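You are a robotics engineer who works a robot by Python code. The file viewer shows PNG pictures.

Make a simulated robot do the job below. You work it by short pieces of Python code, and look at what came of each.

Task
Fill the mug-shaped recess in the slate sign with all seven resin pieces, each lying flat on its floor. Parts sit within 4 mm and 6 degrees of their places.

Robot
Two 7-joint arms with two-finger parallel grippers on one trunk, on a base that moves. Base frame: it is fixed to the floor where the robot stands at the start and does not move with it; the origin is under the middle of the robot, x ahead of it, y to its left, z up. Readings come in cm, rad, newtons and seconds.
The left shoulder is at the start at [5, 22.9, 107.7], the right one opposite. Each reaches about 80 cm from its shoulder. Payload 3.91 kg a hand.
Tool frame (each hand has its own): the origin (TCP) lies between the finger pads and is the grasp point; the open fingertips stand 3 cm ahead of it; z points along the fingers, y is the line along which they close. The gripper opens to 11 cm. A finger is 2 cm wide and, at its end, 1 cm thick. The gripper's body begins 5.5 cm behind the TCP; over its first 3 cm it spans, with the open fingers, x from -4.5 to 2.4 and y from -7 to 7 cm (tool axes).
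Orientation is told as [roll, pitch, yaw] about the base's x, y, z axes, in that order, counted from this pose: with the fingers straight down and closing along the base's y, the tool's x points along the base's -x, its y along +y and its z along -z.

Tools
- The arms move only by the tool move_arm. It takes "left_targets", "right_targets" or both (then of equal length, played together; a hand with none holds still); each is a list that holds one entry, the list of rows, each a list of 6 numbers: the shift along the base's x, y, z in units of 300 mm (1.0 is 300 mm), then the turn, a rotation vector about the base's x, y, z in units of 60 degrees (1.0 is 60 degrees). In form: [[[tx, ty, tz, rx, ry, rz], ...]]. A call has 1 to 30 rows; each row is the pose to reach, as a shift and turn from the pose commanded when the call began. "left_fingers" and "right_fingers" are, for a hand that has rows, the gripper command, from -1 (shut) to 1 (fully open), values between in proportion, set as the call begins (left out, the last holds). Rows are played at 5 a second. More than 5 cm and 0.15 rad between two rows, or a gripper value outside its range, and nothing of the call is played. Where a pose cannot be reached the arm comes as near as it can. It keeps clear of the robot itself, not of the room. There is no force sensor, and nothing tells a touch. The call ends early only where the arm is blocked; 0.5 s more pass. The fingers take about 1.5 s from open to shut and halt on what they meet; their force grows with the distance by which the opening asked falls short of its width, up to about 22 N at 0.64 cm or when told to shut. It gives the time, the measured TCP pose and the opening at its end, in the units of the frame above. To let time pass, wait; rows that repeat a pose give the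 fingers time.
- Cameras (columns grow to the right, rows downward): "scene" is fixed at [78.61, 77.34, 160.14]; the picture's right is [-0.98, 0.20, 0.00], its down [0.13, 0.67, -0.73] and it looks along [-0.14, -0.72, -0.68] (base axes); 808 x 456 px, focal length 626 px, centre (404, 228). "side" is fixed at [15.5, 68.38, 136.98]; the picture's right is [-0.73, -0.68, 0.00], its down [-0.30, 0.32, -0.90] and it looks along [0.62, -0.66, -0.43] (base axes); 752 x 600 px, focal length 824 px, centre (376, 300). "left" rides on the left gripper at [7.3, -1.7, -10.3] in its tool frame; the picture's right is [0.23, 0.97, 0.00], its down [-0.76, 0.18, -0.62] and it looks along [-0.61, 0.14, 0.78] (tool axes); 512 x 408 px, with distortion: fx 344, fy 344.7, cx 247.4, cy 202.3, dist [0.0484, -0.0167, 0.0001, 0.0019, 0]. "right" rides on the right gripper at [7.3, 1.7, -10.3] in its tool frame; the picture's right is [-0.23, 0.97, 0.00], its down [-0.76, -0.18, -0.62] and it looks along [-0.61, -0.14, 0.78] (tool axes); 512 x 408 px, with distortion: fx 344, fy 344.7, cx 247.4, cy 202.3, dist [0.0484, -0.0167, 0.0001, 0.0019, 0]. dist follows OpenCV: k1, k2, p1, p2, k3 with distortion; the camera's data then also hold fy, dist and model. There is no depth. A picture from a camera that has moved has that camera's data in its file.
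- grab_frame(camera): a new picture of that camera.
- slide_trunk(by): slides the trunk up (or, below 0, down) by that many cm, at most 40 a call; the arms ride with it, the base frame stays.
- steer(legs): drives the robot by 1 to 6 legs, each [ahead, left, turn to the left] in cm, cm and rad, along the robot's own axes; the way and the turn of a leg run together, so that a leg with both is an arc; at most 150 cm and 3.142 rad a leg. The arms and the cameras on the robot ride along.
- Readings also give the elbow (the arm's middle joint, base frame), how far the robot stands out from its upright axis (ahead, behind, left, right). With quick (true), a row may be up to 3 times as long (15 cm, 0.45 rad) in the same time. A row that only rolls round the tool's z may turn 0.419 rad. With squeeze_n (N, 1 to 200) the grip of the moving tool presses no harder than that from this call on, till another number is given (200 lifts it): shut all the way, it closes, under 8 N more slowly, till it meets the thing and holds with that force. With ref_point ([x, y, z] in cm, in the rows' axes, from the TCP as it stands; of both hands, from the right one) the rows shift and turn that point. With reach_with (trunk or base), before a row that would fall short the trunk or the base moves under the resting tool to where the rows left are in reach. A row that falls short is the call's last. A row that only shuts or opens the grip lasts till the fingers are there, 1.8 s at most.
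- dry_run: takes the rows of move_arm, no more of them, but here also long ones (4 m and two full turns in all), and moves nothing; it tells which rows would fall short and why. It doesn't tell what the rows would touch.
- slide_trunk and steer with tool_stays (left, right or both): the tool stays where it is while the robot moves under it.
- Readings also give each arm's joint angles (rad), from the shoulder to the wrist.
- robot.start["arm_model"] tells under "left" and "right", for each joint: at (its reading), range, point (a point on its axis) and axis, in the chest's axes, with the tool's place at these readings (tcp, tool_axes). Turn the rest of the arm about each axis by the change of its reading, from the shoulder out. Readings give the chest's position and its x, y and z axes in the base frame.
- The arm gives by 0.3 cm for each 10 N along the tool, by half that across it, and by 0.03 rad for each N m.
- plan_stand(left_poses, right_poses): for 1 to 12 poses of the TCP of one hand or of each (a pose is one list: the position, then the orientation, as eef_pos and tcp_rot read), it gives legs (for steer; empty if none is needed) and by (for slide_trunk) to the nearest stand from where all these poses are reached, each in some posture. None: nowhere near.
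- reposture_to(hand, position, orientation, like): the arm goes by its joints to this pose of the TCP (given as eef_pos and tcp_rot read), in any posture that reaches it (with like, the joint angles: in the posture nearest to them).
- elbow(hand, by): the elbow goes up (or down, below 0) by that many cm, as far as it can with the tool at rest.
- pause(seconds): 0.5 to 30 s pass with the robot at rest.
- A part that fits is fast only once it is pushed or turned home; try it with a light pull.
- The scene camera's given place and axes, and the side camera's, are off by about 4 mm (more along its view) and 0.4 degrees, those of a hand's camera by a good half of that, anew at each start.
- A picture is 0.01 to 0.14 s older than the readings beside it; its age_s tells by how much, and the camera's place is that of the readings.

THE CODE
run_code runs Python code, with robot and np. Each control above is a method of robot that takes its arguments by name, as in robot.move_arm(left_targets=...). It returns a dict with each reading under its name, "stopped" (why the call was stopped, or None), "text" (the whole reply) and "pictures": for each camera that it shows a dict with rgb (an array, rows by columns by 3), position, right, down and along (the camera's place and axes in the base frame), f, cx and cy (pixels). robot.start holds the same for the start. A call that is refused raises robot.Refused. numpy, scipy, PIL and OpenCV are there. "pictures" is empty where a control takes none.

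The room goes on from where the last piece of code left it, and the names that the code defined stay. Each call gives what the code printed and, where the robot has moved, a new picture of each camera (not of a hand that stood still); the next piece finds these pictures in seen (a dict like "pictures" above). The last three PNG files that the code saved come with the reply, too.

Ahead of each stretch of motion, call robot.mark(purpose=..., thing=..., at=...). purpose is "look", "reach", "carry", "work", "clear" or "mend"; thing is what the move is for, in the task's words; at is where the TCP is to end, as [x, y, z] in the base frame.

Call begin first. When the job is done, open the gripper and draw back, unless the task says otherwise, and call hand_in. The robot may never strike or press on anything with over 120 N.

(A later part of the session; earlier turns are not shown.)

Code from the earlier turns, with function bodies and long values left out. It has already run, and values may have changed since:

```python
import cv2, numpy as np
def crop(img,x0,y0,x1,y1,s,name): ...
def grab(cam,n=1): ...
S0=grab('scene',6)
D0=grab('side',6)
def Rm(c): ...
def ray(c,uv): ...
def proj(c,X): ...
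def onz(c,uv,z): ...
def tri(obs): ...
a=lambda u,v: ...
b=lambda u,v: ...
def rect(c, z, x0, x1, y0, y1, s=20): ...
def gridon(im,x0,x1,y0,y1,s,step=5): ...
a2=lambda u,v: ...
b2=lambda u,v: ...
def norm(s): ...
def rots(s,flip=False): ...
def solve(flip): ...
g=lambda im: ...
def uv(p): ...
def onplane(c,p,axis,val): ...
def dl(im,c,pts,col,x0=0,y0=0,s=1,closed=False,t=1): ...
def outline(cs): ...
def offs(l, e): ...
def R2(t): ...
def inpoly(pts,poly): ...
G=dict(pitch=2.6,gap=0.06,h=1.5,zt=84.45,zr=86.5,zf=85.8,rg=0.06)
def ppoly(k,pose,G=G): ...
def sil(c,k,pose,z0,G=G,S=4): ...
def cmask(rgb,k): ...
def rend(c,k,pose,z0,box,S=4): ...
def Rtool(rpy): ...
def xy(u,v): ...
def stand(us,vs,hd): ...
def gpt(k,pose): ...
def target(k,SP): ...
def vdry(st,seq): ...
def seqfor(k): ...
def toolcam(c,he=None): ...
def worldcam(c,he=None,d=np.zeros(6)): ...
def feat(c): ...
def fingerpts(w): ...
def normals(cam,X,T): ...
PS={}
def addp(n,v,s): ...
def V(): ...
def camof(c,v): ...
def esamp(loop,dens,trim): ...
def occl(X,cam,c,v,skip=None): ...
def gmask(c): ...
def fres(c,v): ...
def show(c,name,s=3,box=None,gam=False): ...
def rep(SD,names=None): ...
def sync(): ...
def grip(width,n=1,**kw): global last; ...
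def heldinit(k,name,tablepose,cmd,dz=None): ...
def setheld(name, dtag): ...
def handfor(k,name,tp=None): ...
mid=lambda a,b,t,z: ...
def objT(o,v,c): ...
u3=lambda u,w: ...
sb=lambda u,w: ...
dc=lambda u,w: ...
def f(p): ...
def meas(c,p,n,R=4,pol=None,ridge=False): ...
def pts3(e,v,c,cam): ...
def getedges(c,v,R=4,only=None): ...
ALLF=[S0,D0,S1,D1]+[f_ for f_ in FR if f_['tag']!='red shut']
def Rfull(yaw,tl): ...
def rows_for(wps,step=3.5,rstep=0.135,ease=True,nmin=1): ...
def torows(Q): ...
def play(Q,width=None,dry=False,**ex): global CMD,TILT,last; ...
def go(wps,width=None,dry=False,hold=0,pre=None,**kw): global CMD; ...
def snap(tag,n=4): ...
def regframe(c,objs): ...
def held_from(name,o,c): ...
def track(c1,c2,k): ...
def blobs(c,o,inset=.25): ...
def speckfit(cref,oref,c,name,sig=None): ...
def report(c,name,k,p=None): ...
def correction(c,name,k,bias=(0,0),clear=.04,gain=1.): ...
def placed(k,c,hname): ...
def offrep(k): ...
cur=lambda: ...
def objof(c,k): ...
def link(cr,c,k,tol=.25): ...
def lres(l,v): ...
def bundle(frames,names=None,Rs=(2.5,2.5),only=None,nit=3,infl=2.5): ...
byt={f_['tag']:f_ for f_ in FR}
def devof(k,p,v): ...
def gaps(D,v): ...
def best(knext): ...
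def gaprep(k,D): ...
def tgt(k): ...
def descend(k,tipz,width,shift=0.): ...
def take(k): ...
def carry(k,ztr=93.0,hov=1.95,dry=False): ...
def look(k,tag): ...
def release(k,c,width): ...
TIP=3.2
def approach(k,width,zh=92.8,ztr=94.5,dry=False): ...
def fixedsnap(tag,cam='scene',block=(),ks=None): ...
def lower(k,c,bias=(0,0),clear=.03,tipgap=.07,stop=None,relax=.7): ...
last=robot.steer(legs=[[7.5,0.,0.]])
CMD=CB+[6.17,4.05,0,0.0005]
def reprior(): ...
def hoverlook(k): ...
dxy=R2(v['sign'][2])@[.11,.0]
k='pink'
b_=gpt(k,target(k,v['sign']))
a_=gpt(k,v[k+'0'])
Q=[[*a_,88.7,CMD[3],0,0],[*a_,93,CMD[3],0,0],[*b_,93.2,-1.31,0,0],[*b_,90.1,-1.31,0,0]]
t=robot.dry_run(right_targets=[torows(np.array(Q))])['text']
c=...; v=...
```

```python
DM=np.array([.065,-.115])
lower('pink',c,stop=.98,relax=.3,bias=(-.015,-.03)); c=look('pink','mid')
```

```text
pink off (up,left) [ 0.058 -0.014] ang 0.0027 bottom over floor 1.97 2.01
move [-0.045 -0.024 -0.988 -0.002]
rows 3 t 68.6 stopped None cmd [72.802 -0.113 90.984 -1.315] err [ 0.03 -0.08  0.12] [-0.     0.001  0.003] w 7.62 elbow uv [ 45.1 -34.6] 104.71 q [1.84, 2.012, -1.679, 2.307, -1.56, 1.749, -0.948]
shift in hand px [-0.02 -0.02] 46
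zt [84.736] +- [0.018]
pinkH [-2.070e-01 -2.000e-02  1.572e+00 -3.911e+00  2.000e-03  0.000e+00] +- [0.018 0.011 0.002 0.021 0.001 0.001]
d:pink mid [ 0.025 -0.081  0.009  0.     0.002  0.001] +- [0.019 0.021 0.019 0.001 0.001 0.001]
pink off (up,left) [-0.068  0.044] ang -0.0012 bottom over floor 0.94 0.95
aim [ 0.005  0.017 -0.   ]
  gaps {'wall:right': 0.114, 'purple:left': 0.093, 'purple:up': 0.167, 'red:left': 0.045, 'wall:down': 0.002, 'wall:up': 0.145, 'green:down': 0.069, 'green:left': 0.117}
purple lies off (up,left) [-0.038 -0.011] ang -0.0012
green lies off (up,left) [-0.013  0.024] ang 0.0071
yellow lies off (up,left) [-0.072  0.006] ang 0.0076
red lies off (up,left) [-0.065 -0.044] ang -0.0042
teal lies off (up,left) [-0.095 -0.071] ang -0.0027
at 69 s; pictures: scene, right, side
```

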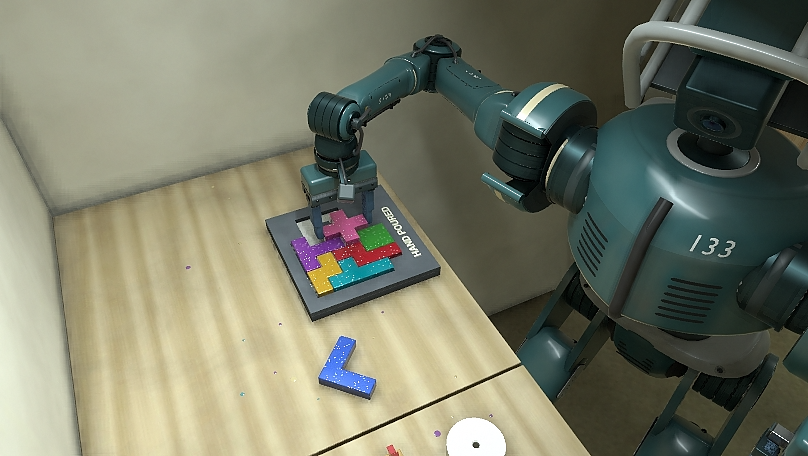

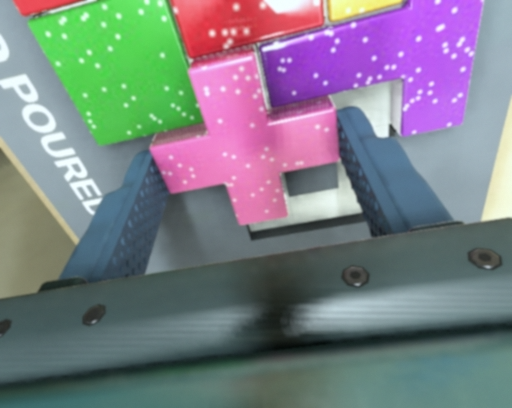

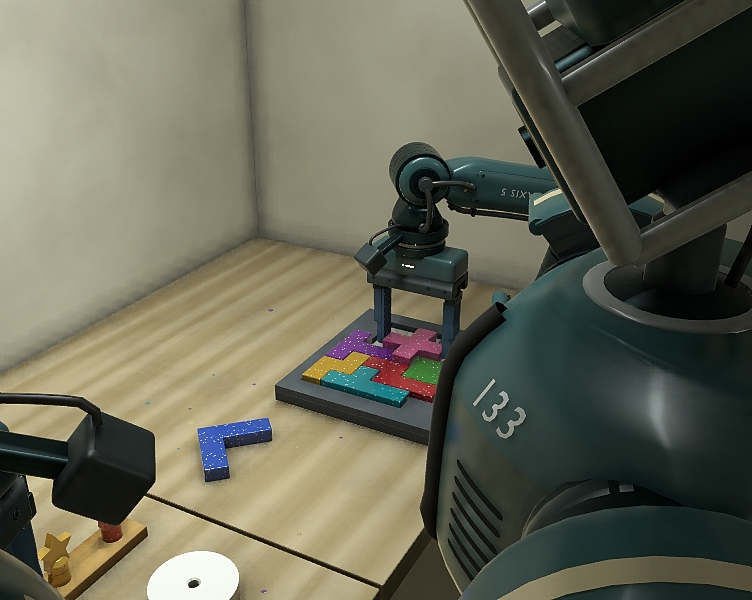

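```python
def lower(k,c,bias=(0,0),clear=.03,tipgap=.07,stop=None,relax=.3,first=.05):
    v=V(); t,a,z=report(c,k+'H',k); tp=tgt(k); tp[:2]+=R2(tp[2])@np.array(bias)
    da=tp[2]-a; dd=v['d:'+c['tag']]; tcp=c['cmd'][:2]+dd[:2]; tn=tcp+R2(da)@(t[:2]-tcp)
    dz=max(-z.min()+clear,v['zt']+v['hs']+tipgap-(c['cmd'][2]+dd[2]-TIP))
    if stop is not None: dz=-z.min()+stop
    T=np.r_[c['cmd'][:2]+(tp[:2]-tn)-relax*(DM-dd[:2]),c['cmd'][2]+dz,c['cmd'][3]+da+relax*dd[5]]; print('move',(T-CMD).round(3))
    z0=CMD[2]; n=max(1,int(np.ceil((z0-T[2]-first)/.35)))
    Q=[[*T[:2],z0-first,T[3],0,0]]+[[*T[:2],zz,T[3],0,0] for zz in np.linspace(z0-first,T[2],n+1)[1:]]
    return play(Q)
lower('pink',c,relax=.2,bias=(0,.005)); c=look('pink','in'); print('tip over rim',round(CMD[2]+V()['d:pink in'][2]-TIP-G['zr'],3))
```

```text
pink off (up,left) [-0.068  0.044] ang -0.0012 bottom over floor 0.94 0.95
move [ 0.068  0.005 -0.796  0.001]
rows 4 t 69.7 stopped None cmd [72.87  -0.108 90.188 -1.314] err [ 0.17 -0.13  0.06] [ 0.002 -0.    -0.   ] w 7.62 elbow uv [ 44.7 -34.7] 104.89 q [1.827, 2.014, -1.698, 2.304, -1.58, 1.721, -0.955]
shift in hand px [-0.02 -0.03] 46
zt [84.736] +- [0.018]
pinkH [-2.070e-01 -2.000e-02  1.572e+00 -3.913e+00  2.000e-03  0.000e+00] +- [0.018 0.01  0.002 0.02  0.001 0.001]
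d:pink in [ 0.086 -0.129  0.039  0.002  0.001 -0.   ] +- [0.019 0.02  0.019 0.001 0.001 0.001]
pink off (up,left) [ 0.05  -0.027] ang -0.0019 bottom over floor 0.16 0.19
aim [ 0.006  0.017 -0.   ]
  gaps {'wall:right': 0.041, 'purple:left': 0.161, 'purple:up': 0.049, 'red:left': 0.116, 'wall:down': 0.118, 'wall:up': 0.027, 'green:down': 0.189, 'green:left': 0.186}
purple lies off (up,left) [-0.035 -0.012] ang -0.0007
green lies off (up,left) [-0.014  0.026] ang 0.0073
yellow lies off (up,left) [-0.072  0.006] ang 0.0072
red lies off (up,left) [-0.065 -0.044] ang -0.0039
teal lies off (up,left) [-0.093 -0.071] ang -0.0027
tip over rim 0.1
at 70 s; pictures: scene, right, side
```

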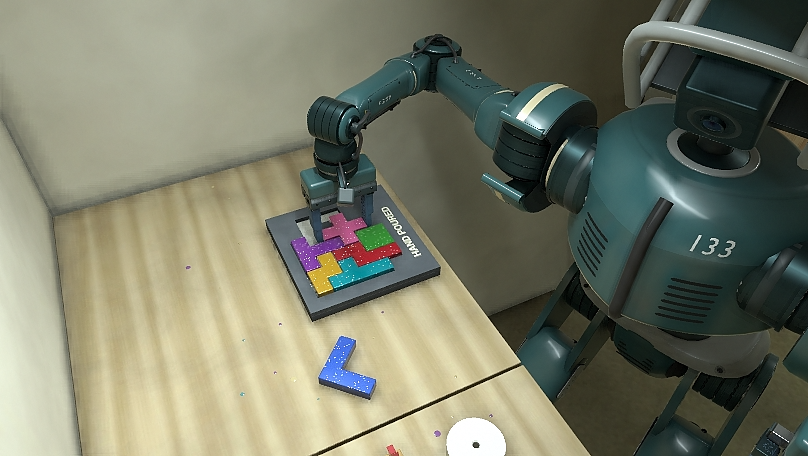

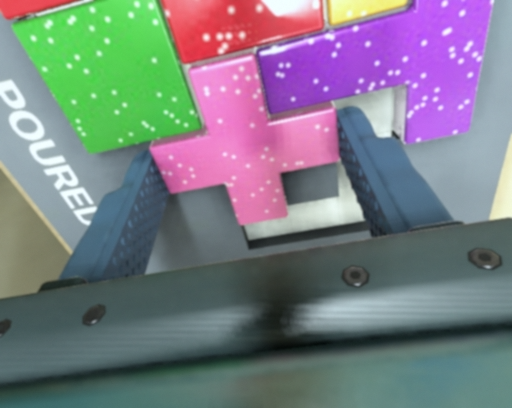

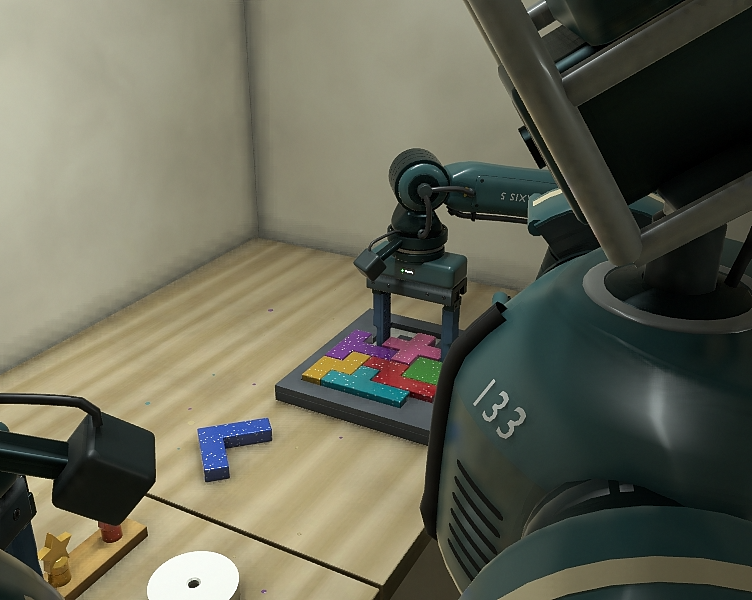

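```python
c2=release('pink',c,8.7)
v=V(); X,e=tri([(camof(S0,v),np.array([392.,447])),(camof(D0,v),np.array([112.,494]))]); print('star',X.round(1),e)
X,e=tri([(camof(byt['standA'],v),np.array([287.,157])),(camof(D0,v),np.array([110.,504]))]); print('star',X.round(1),e)
print('rack',onz(camof(byt['standA'],v),[(264,123),(262,150)],85.7).round(1),'grasp',gpt('blue',v['blue0']).round(1))
```

```text
grip t 70.3 None w 8.71 err [ 0.13 -0.12  0.05]
shift px [ 0.15 -2.25]
pink lies off (up,left) [0.031 0.002] ang -0.0016
purple lies off (up,left) [-0.032 -0.014] ang -0.0002
green lies off (up,left) [-0.014  0.027] ang 0.0072
yellow lies off (up,left) [-0.073  0.006] ang 0.0067
red lies off (up,left) [-0.064 -0.044] ang -0.004
teal lies off (up,left) [-0.092 -0.071] ang -0.0027
pink off (up,left) [ 0.054 -0.024] ang -0.002 bottom over floor 0.17 0.19
[('pink in', 30, np.float64(0.18)), ('pink down', 31, np.float64(0.14))]
star [72.2 41.4 90.1] [array([0.16, 1.34]), array([ 1.29, -1.31])]
star [72.  42.2 89.6] [array([-0.47, -1.89]), array([-2.16, -1.14])]
rack [[71.  39.3 85.7]
 [74.3 40.4 85.7]] grasp [76.1 28.2]
at 70 s; pictures: scene, right, side
```

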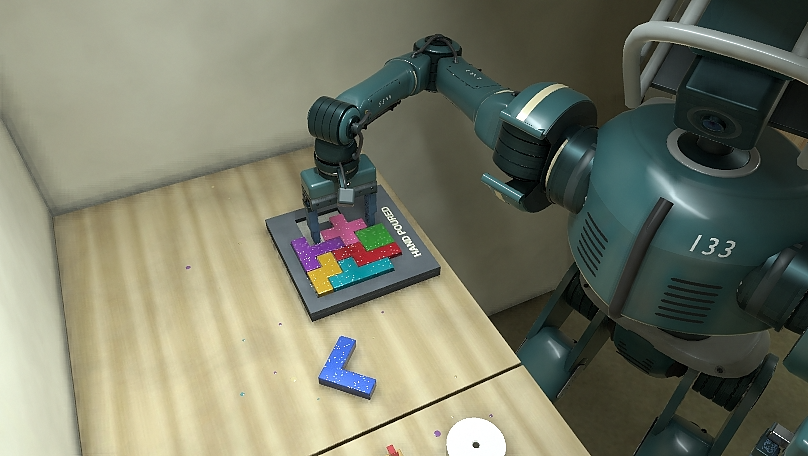

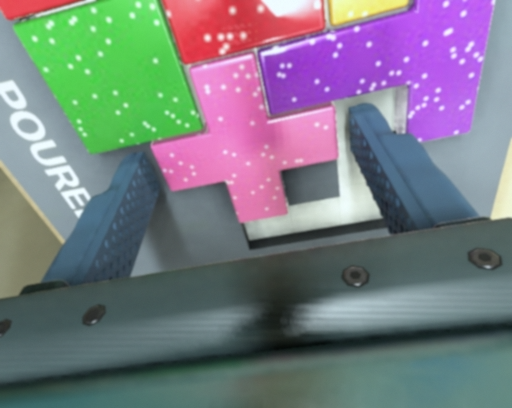

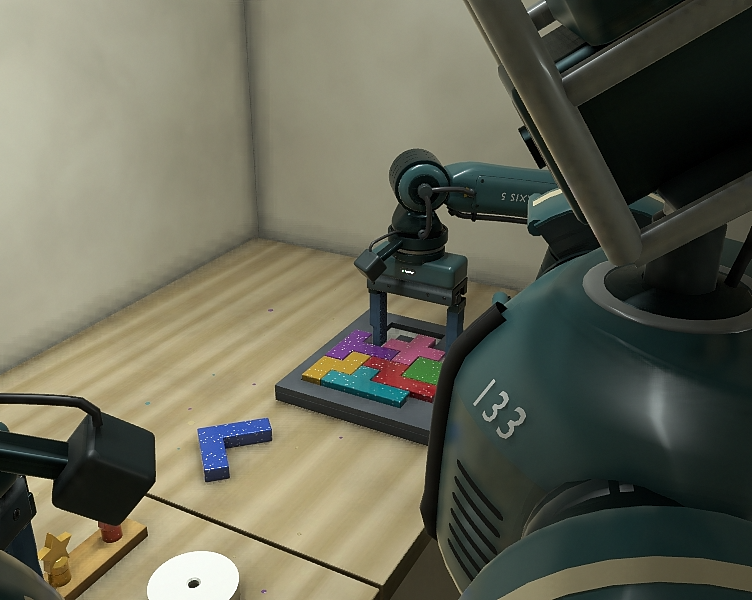

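```python
c=approach('blue',None,ztr=94.2); show(c,'a.png')
d,D=best('blue'); print(d.round(3)); gaprep('blue',D)
```

```text
rows 11 t 72.9 stopped None cmd [76.063 28.317 92.8   -0.544] err [ 0.08 -0.04 -0.03] [-0.005  0.005 -0.   ] w 8.71 elbow uv [ 72.  -21.1] 110.93 q [1.738, 0.97, -1.639, 1.993, -1.449, 1.6, -0.998]
he [ 0.119  0.043  0.096 -0.003  0.    -0.002] +- [0.016 0.013 0.018 0.001 0.001 0.001]
zt [84.735] +- [0.018]
fx [0.1] +- [0.023]
blue0 [76.193 26.327  1.03 ] +- [0.021 0.02  0.004]
d:blue hover [ 0.076 -0.073 -0.007 -0.003  0.004 -0.001] +- [0.033 0.032 0.043 0.001 0.001 0.001]
[-0.     0.014 -0.   ]
  gaps {'pink:down': 0.111, 'purple:up': 0.107, 'purple:left': 0.11, 'wall:down': 0.073, 'wall:up': 0.074, 'wall:right': 0.088, 'wall:left': 0.06, 'pink:left': 0.125}
at 73 s; pictures: scene, right, side, a.png
```

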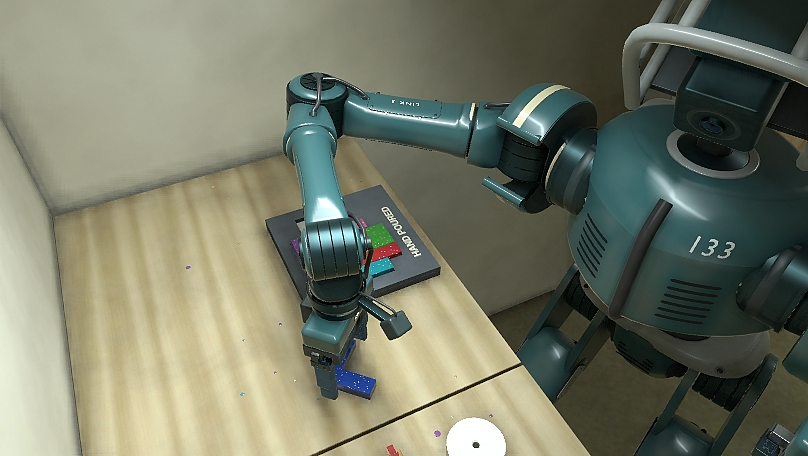

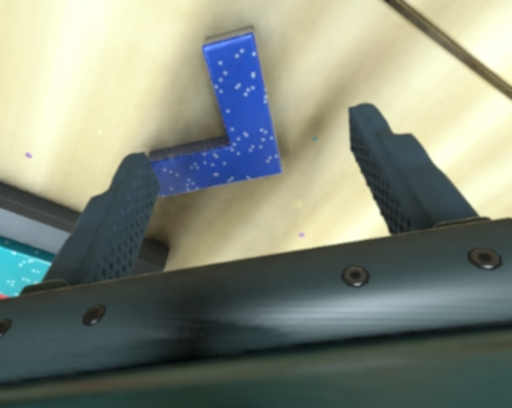

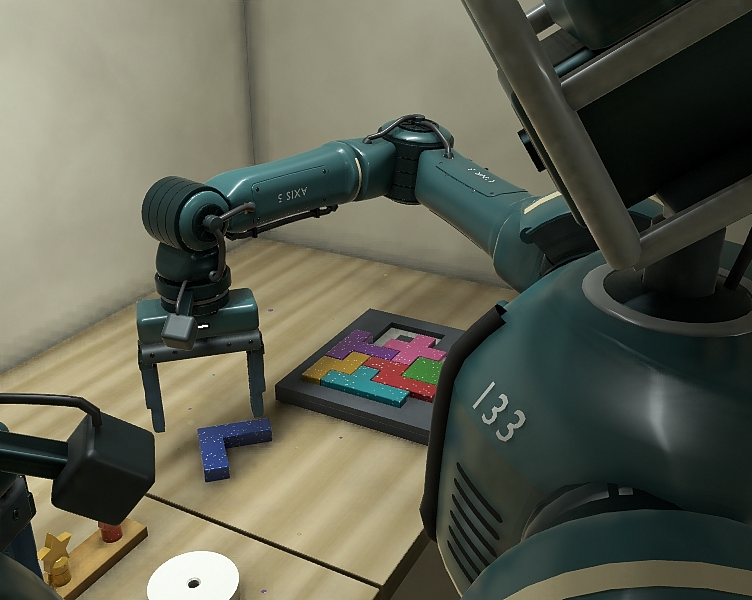

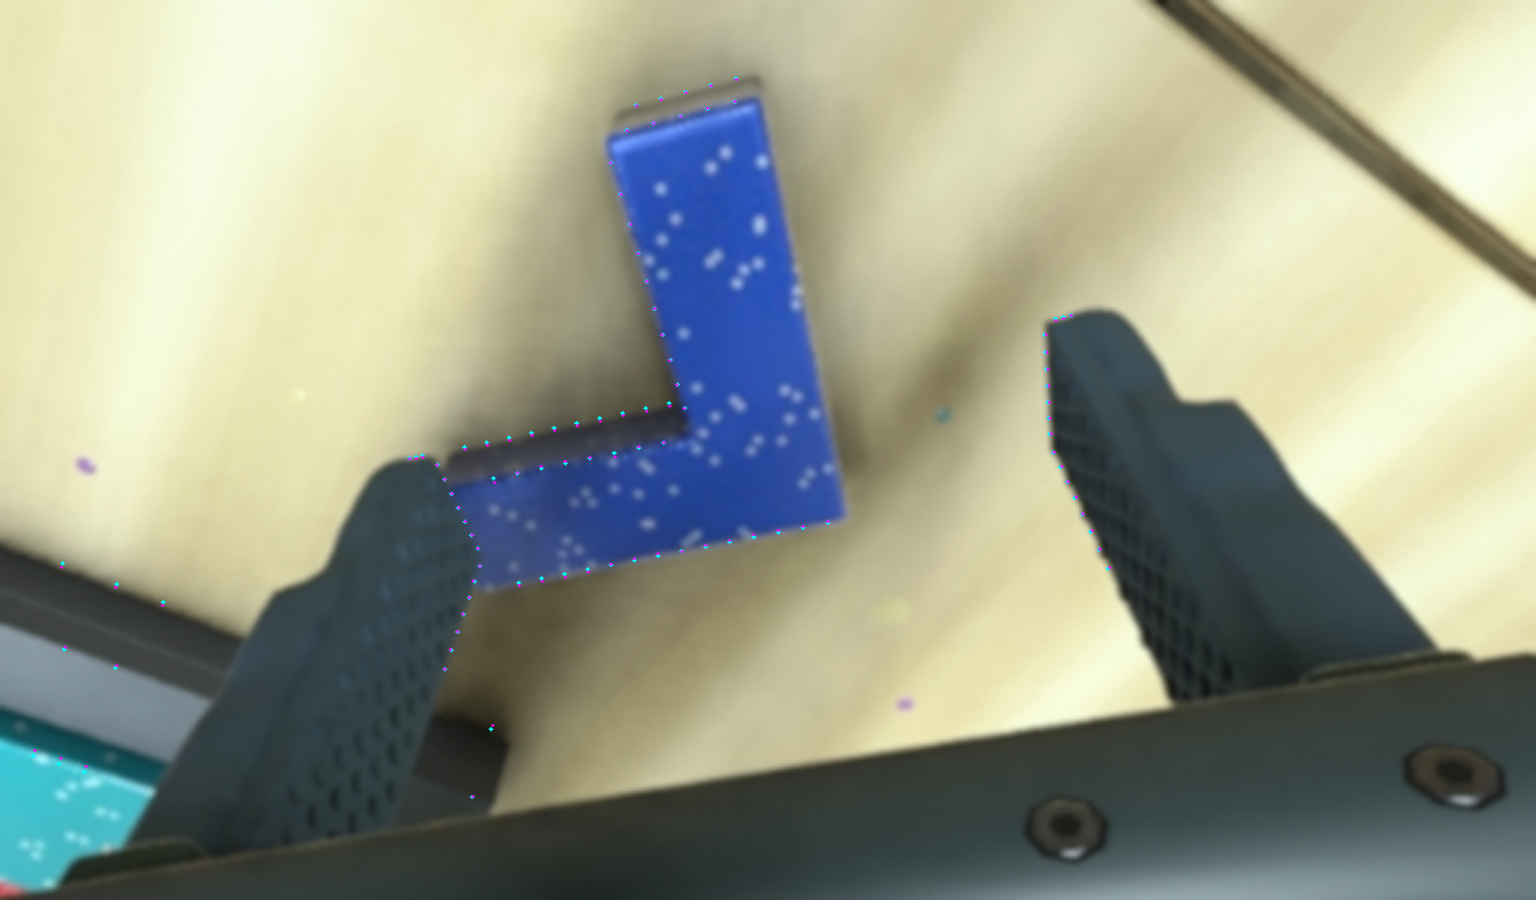

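```python
k='blue'; c=descend(k,.96,4.2,shift=0.0)
v=V(); e=R2(-CMD[3])@(gpt(k,v[k+'0'])-CMD[:2]-v['d:'+k+' down'][:2]); show(c,'b.png')
if abs(e[0]+v['fx'])<.2 and abs(e[1])<.3:
    c1=take(k)
    if 2.25<last['right_grip_width']<2.6:
        carry(k,ztr=93.2); c=look(k,'over')
show(c,'a.png')
```

```text
rows 4 t 74.1 stopped None cmd [76.113 28.221 88.665 -0.54 ] err [ 0.11 -0.21 -0.1 ] [-0.007  0.008  0.004] w 4.24 elbow uv [ 72.1 -21.4] 109.2 q [1.655, 0.979, -1.677, 2.004, -1.536, 1.522, -1.005]
zt [84.733] +- [0.018]
blue0 [76.19  26.322  1.031] +- [0.02  0.019 0.004]
d:blue down [ 0.075 -0.148 -0.082 -0.004  0.005  0.003] +- [0.027 0.025 0.027 0.001 0.001 0.001]
grasp point in hand [-0.14  0.06] tips over table 0.85 ang -0.0024
grip t 74.9 None w 2.42 err [ 0.02 -0.11  0.19]
held [ 9.040e-01 -1.557e+00  1.572e+00 -3.920e+00  3.000e-03  1.000e-03] change on closing [-0.001 -0.077  0.004 -0.063 -0.003  0.003]
rows 11 t 78.2 stopped None cmd [78.493 -1.2   91.994 -1.314] err [ 0.04 -0.02 -0.  ] [0.005 0.005 0.003] w 2.41 elbow uv [ 49.  -34.6] 105.59 q [1.758, 1.876, -1.58, 2.08, -1.531, 1.747, -1.042]
shift in hand px [-0.02  0.01] 29
zt [84.744] +- [0.017]
blueH [ 9.110e-01 -1.556e+00  1.571e+00 -3.893e+00  2.000e-03 -2.000e-03] +- [0.022 0.016 0.003 0.022 0.003 0.003]
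d:blue over [ 0.009 -0.021 -0.012  0.002  0.004 -0.   ] +- [0.019 0.022 0.027 0.001 0.001 0.001]
blue off (up,left) [-0.033  0.132] ang -0.0018 bottom over floor 1.94 1.96
aim [-0.     0.013 -0.   ]
  gaps {'pink:down': 0.081, 'purple:up': 0.134, 'purple:left': -0.008, 'wall:down': 0.037, 'wall:up': 0.104, 'wall:right': 0.202, 'wall:left': -0.061, 'pink:left': -0.004}
pink lies off (up,left) [ 0.032 -0.005] ang -0.0013
purple lies off (up,left) [-0.03  -0.017] ang -0.0001
green lies off (up,left) [-0.015  0.025] ang 0.0073
yellow lies off (up,left) [-0.073  0.005] ang 0.0067
red lies off (up,left) [-0.065 -0.044] ang -0.004
teal lies off (up,left) [-0.091 -0.07 ] ang -0.0027
at 78 s; pictures: scene, right, side, b.png, a.png
```

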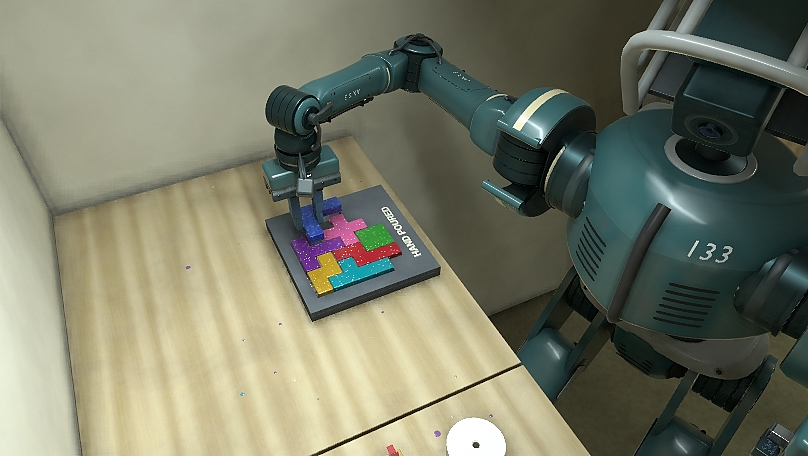

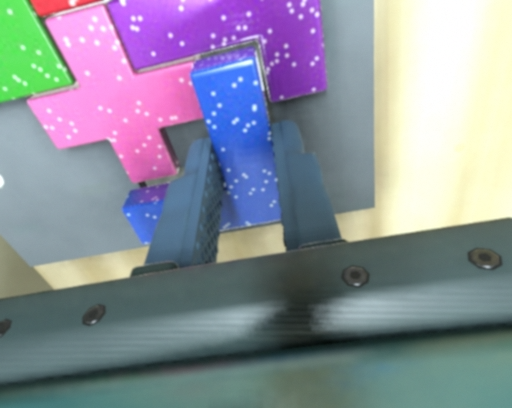

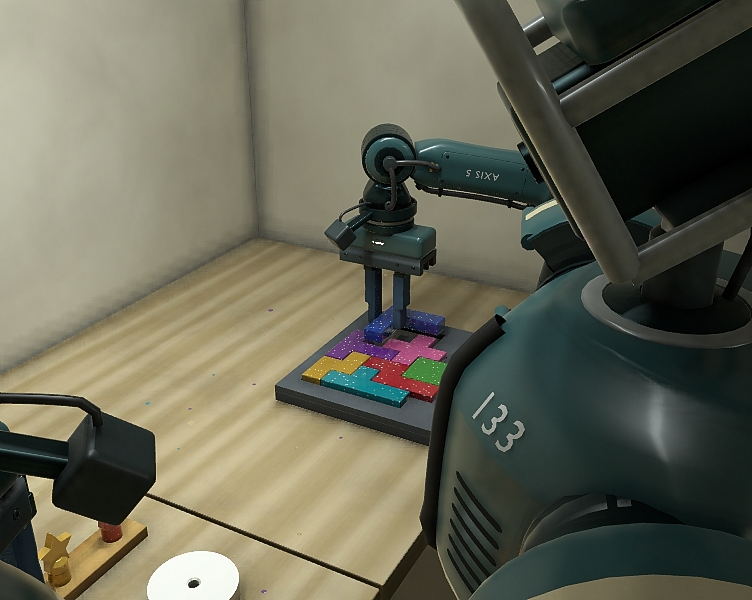

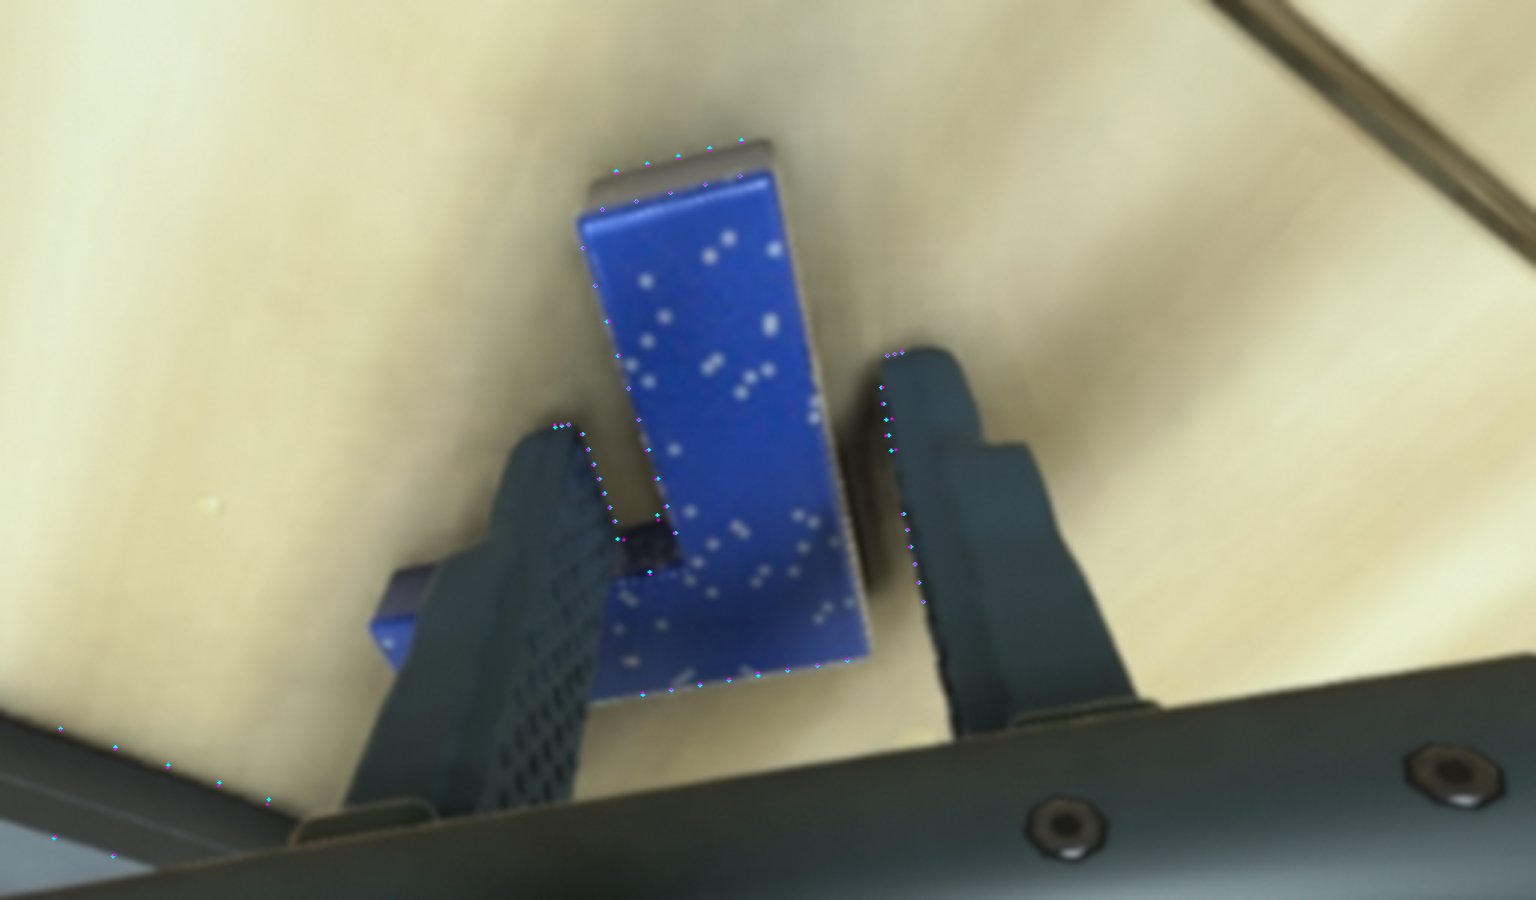

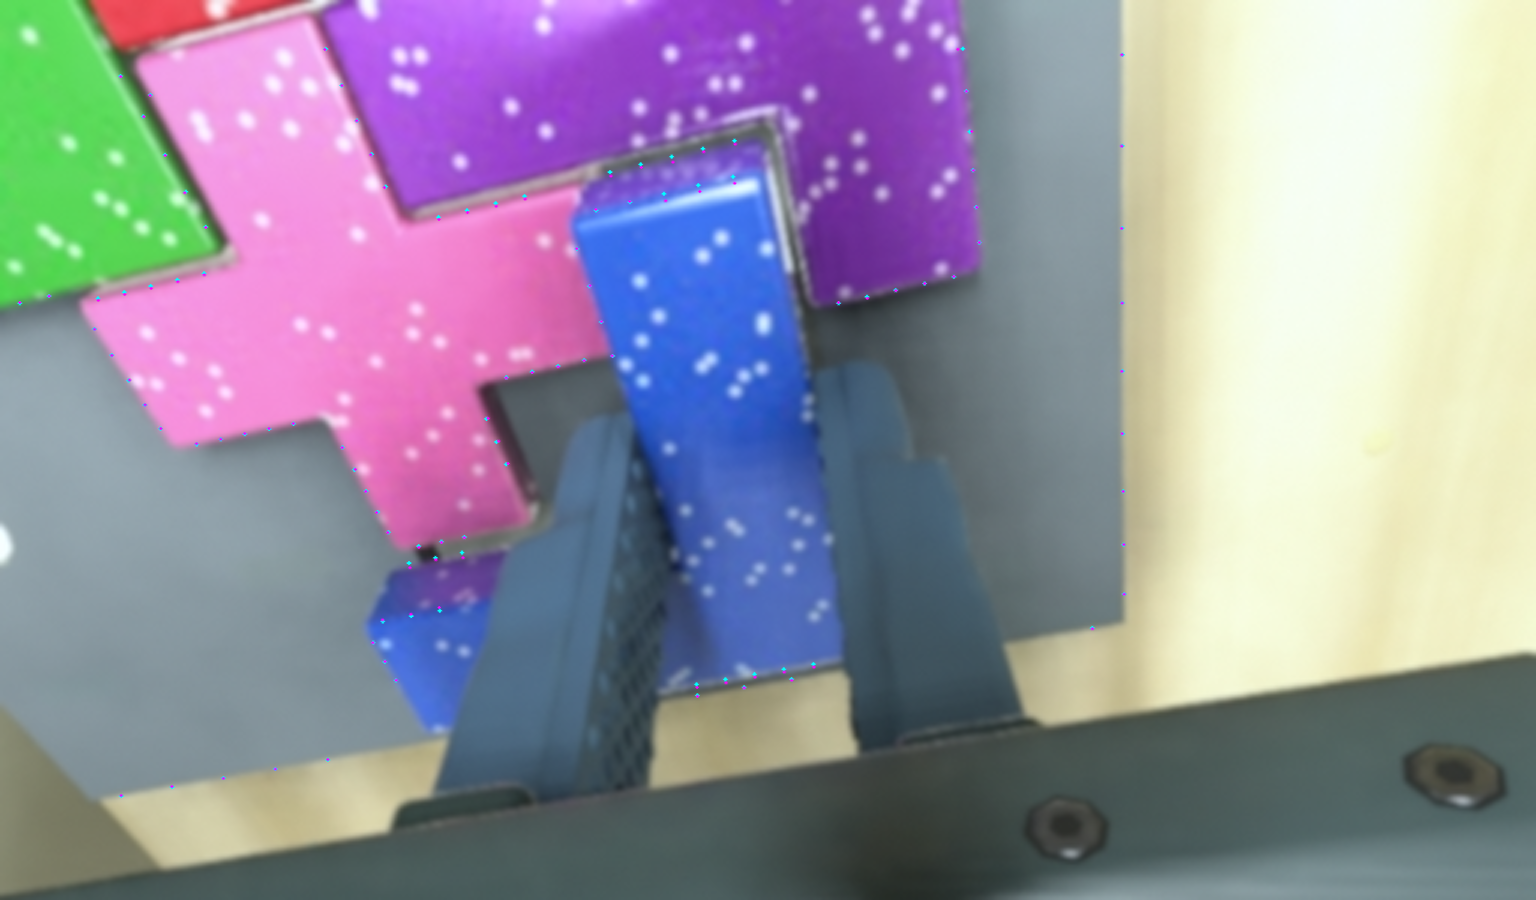

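```python
PS['blueH'][2][:]=[.3,.3,.05,.1,.008,.008]
def nlinks(c):
    for k in('pink','purple'):
        link(byt[k+' rel'],c,k,.15)
    link(byt['pink rel'],c,'purple',.15)
for tg in('pink over','pink in','pink rel'): link(byt['purple rel'],byt[tg],'purple',.15)
def refine(c,k):
    nlinks(c); SD=bundle(ALLF,Rs=(2.5,)); v=sync(); rep(SD,[k+'H','d:'+c['tag']]); t,a,z=report(c,k+'H',k); d,D=best(k); print('aim',d.round(3)); D[k]=devof(k,np.r_[t[:2],a],v); gaprep(k,D)
refine(c,'blue')
lower('blue',c,stop=1.0,relax=.6,bias=(0,-.025),first=.08); c=look('blue','mid'); refine(c,'blue'); show(c,'a.png')
```

```text
blueH [ 9.310e-01 -1.569e+00  1.572e+00 -3.933e+00 -1.000e-03 -3.000e-03] +- [0.025 0.017 0.003 0.031 0.004 0.004]
d:blue over [-0.002 -0.019  0.003  0.003  0.004  0.   ] +- [0.015 0.015 0.014 0.001 0.001 0.001]
blue off (up,left) [-0.054  0.117] ang -0.0007 bottom over floor 1.92 1.95
aim [-0.001  0.014  0.   ]
  gaps {'pink:down': 0.067, 'purple:up': 0.162, 'purple:left': 0.01, 'wall:down': 0.02, 'wall:up': 0.128, 'wall:right': 0.191, 'wall:left': -0.043, 'pink:left': 0.01}
blue off (up,left) [-0.054  0.117] ang -0.0007 bottom over floor 1.92 1.95
move [ 0.044 -0.052 -0.922  0.001]
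rows 4 t 79.3 stopped None cmd [78.537 -1.252 91.072 -1.313] err [ 0.12 -0.01  0.02] [0.005 0.005 0.002] w 2.41 elbow uv [ 48.5 -34.8] 105.72 q [1.742, 1.88, -1.6, 2.08, -1.545, 1.714, -1.047]
shift in hand px [-0.01  0.01] 29
zt [84.735] +- [0.017]
blueH [ 9.390e-01 -1.570e+00  1.571e+00 -3.934e+00 -1.000e-03 -4.000e-03] +- [0.023 0.016 0.003 0.028 0.003 0.003]
d:blue mid [ 0.057  0.005 -0.038  0.003  0.004 -0.001] +- [0.018 0.021 0.024 0.001 0.001 0.001]
blue off (up,left) [0.035 0.057] ang -0.0011 bottom over floor 0.96 0.99
aim [-0.001  0.014  0.   ]
  gaps {'pink:down': 0.158, 'purple:up': 0.072, 'purple:left': 0.073, 'wall:down': 0.108, 'wall:up': 0.038, 'wall:right': 0.13, 'wall:left': 0.016, 'pink:left': 0.069}
pink lies off (up,left) [ 0.023 -0.012] ang -0.0009
purple lies off (up,left) [-0.027 -0.015] ang -0.0014
green lies off (up,left) [-0.016  0.024] ang 0.007
yellow lies off (up,left) [-0.072  0.005] ang 0.0068
red lies off (up,left) [-0.064 -0.044] ang -0.0041
teal lies off (up,left) [-0.088 -0.07 ] ang -0.0027
blueH [ 9.390e-01 -1.570e+00  1.571e+00 -3.935e+00 -1.000e-03 -4.000e-03] +- [0.023 0.016 0.003 0.028 0.003 0.003]
d:blue mid [ 0.052  0.008 -0.036  0.003  0.004 -0.   ] +- [0.014 0.014 0.013 0.001 0.001 0.001]
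blue off (up,left) [0.032 0.063] ang -0.0006 bottom over floor 0.96 0.99
aim [-0.001  0.014  0.   ]
  gaps {'pink:down': 0.155, 'purple:up': 0.078, 'purple:left': 0.068, 'wall:down': 0.107, 'wall:up': 0.043, 'wall:right': 0.137, 'wall:left': 0.013, 'pink:left': 0.066}
at 79 s; pictures: scene, right, side, a.png
```

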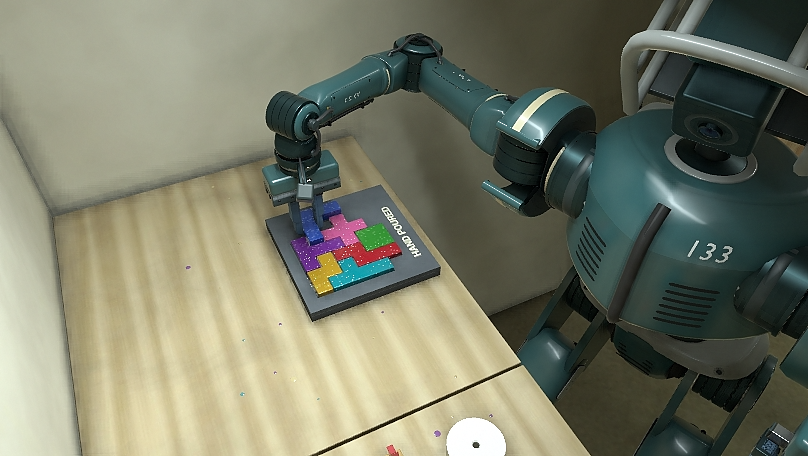

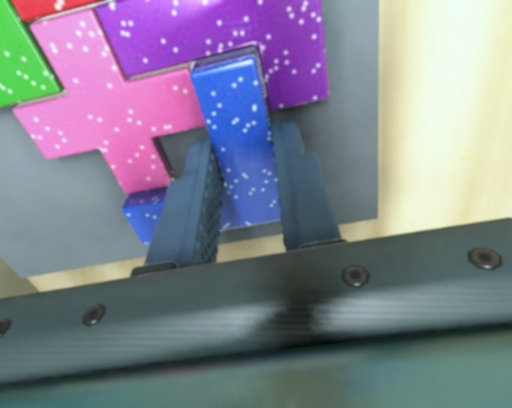

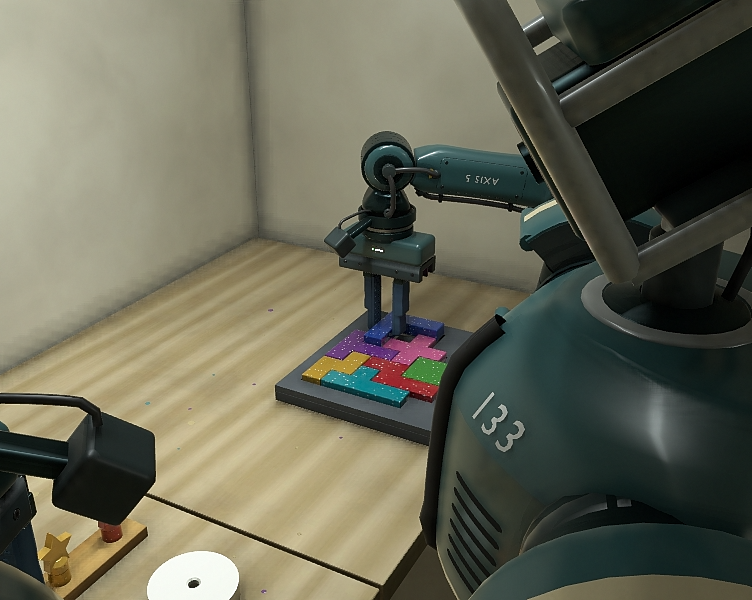

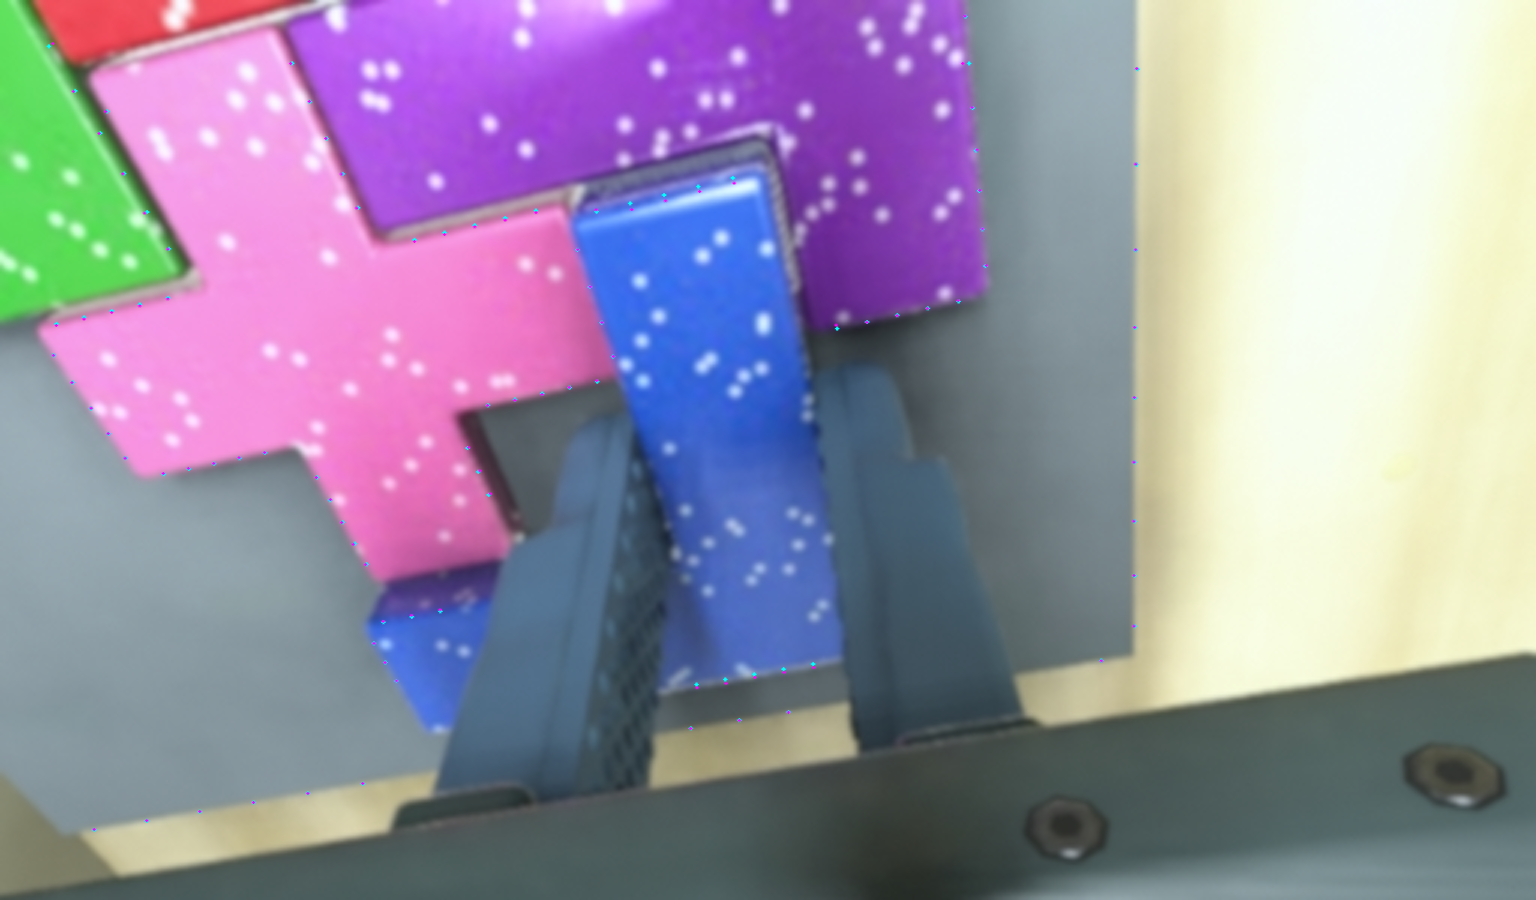

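```python
lower('blue',c,relax=0,bias=(.006,-.006)); c=look('blue','in'); refine(c,'blue'); print('tip over rim',round(CMD[2]+V()['d:blue in'][2]-TIP-G['zr'],3))
```

```text
blue off (up,left) [0.032 0.063] ang -0.0006 bottom over floor 0.96 0.99
move [-0.013 -0.059 -0.845  0.001]
rows 4 t 80.6 stopped None cmd [78.524 -1.311 90.227 -1.312] err [ 0.06 -0.02  0.01] [0.005 0.005 0.001] w 2.41 elbow uv [ 48.6 -34.7] 105.68 q [1.728, 1.885, -1.616, 2.082, -1.555, 1.686, -1.051]
shift in hand px [-0.01  0.01] 29
zt [84.734] +- [0.017]
blueH [ 9.650e-01 -1.575e+00  1.570e+00 -3.942e+00 -1.000e-03 -4.000e-03] +- [0.022 0.015 0.003 0.027 0.003 0.002]
d:blue in [ 0.073 -0.017 -0.005  0.003  0.004 -0.001] +- [0.017 0.021 0.022 0.001 0.001 0.001]
blue off (up,left) [ 0.01  -0.048] ang -0.0021 bottom over floor 0.14 0.17
aim [-0.     0.014  0.   ]
  gaps {'pink:down': 0.135, 'purple:up': 0.092, 'purple:left': 0.179, 'wall:down': 0.081, 'wall:up': 0.061, 'wall:right': 0.022, 'wall:left': 0.119, 'pink:left': 0.167}
pink lies off (up,left) [ 0.024 -0.013] ang -0.001
purple lies off (up,left) [-0.027 -0.014] ang -0.0015
green lies off (up,left) [-0.016  0.023] ang 0.007
yellow lies off (up,left) [-0.073  0.005] ang 0.0066
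red lies off (up,left) [-0.064 -0.044] ang -0.0041
teal lies off (up,left) [-0.085 -0.07 ] ang -0.0027
blueH [ 9.790e-01 -1.578e+00  1.569e+00 -3.948e+00 -1.000e-03 -3.000e-03] +- [0.021 0.015 0.003 0.027 0.003 0.002]
d:blue in [ 0.068 -0.016  0.003  0.003  0.004 -0.001] +- [0.013 0.013 0.013 0.001 0.001 0.001]
blue off (up,left) [ 0.004 -0.058] ang -0.0029 bottom over floor 0.14 0.17
aim [-0.     0.014  0.   ]
  gaps {'pink:down': 0.131, 'purple:up': 0.095, 'purple:left': 0.192, 'wall:down': 0.072, 'wall:up': 0.065, 'wall:right': 0.009, 'wall:left': 0.128, 'pink:left': 0.175}
tip over rim 0.109
at 81 s; pictures: scene, right, side
```

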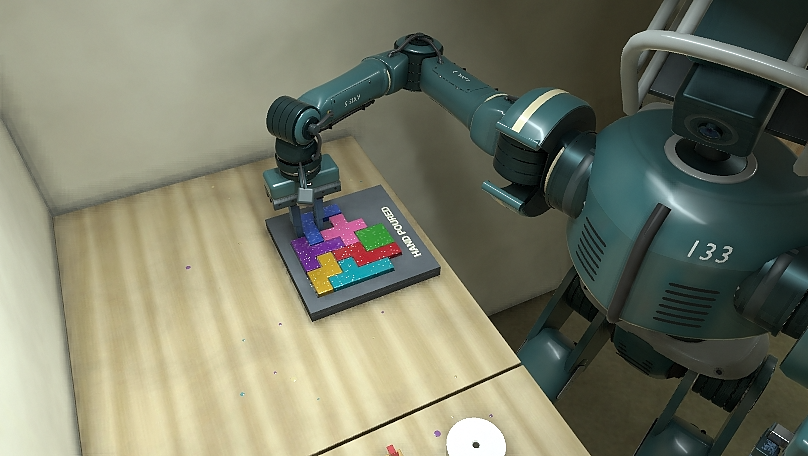

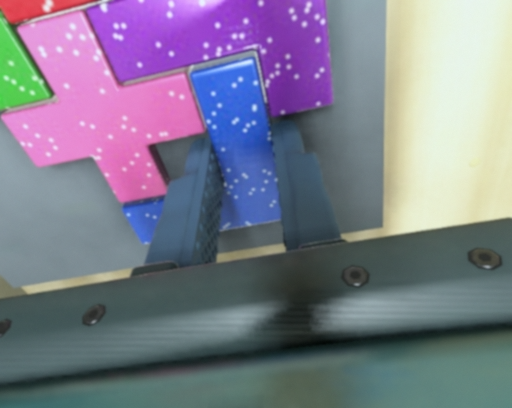

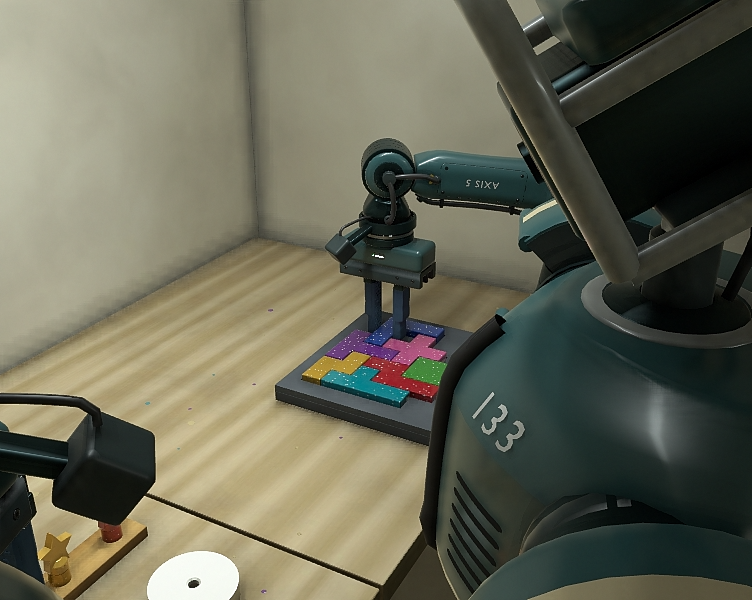

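```python
c2=release('blue',c,3.5)
p0=CMD.copy(); robot.mark(purpose='clear',thing='blue resin piece',at=[75.0,11.0,107.0])
go([[*p0[:2],p0[2]+3.0,p0[3]]],step=2.0,ease=False)
p0=CMD.copy(); go([[p0[0]-.7,p0[1]+2.5,99,p0[3]],[75,11,107,p0[3]]],width=11)
c=snap('final',6); byt['final']=c; regframe(c,cur()); bundle([c],names=['d:final'],only=['sign'],Rs=(6,3)); bundle([c],names=['d:final'],Rs=(3,2.5))
SF=grab('scene',6); DF=grab('side',6)
crop(c['rgb'],90,0,420,260,4,'a.png'); crop(SF['rgb'],255,175,450,325,7,'b.png'); crop(DF['rgb'],265,300,470,450,7,'c.png')
```

```text
grip t 81.1 None w 3.52 err [ 0.06 -0.02 -0.01]
shift px [ 0.18 -1.17]
pink lies off (up,left) [ 0.024 -0.013] ang -0.0011
purple lies off (up,left) [-0.026 -0.014] ang -0.0015
green lies off (up,left) [-0.017  0.023] ang 0.0071
yellow lies off (up,left) [-0.073  0.005] ang 0.0063
blue lies off (up,left) [ 0.025 -0.075] ang -0.003
red lies off (up,left) [-0.064 -0.044] ang -0.0038
teal lies off (up,left) [-0.084 -0.069] ang -0.0027
blue off (up,left) [ 0.006 -0.066] ang -0.003 bottom over floor 0.14 0.17
[('blue in', 19, np.float64(0.23)), ('blue down', 23, np.float64(0.25))]
rows 2 t 82.0 stopped None cmd [78.524 -1.311 93.227 -1.312] err [ 0.02 -0.06  0.03] [0.005 0.005 0.001] w 3.52 elbow uv [ 49.4 -34.6] 106.06 q [1.747, 1.869, -1.529, 2.07, -1.508, 1.78, -1.044]
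rows 7 t 85.3 stopped None cmd [ 75.     11.    107.     -1.312] err [ 0.02 -0.13  0.09] [ 0.005  0.003 -0.001] w 10.98 elbow uv [ 55.7 -31. ] 118.87 q [0.129, 1.943, 0.323, 2.061, -1.016, 1.765, -0.667]
at 85 s; pictures: scene, right, side, a.png, b.png, c.png
```

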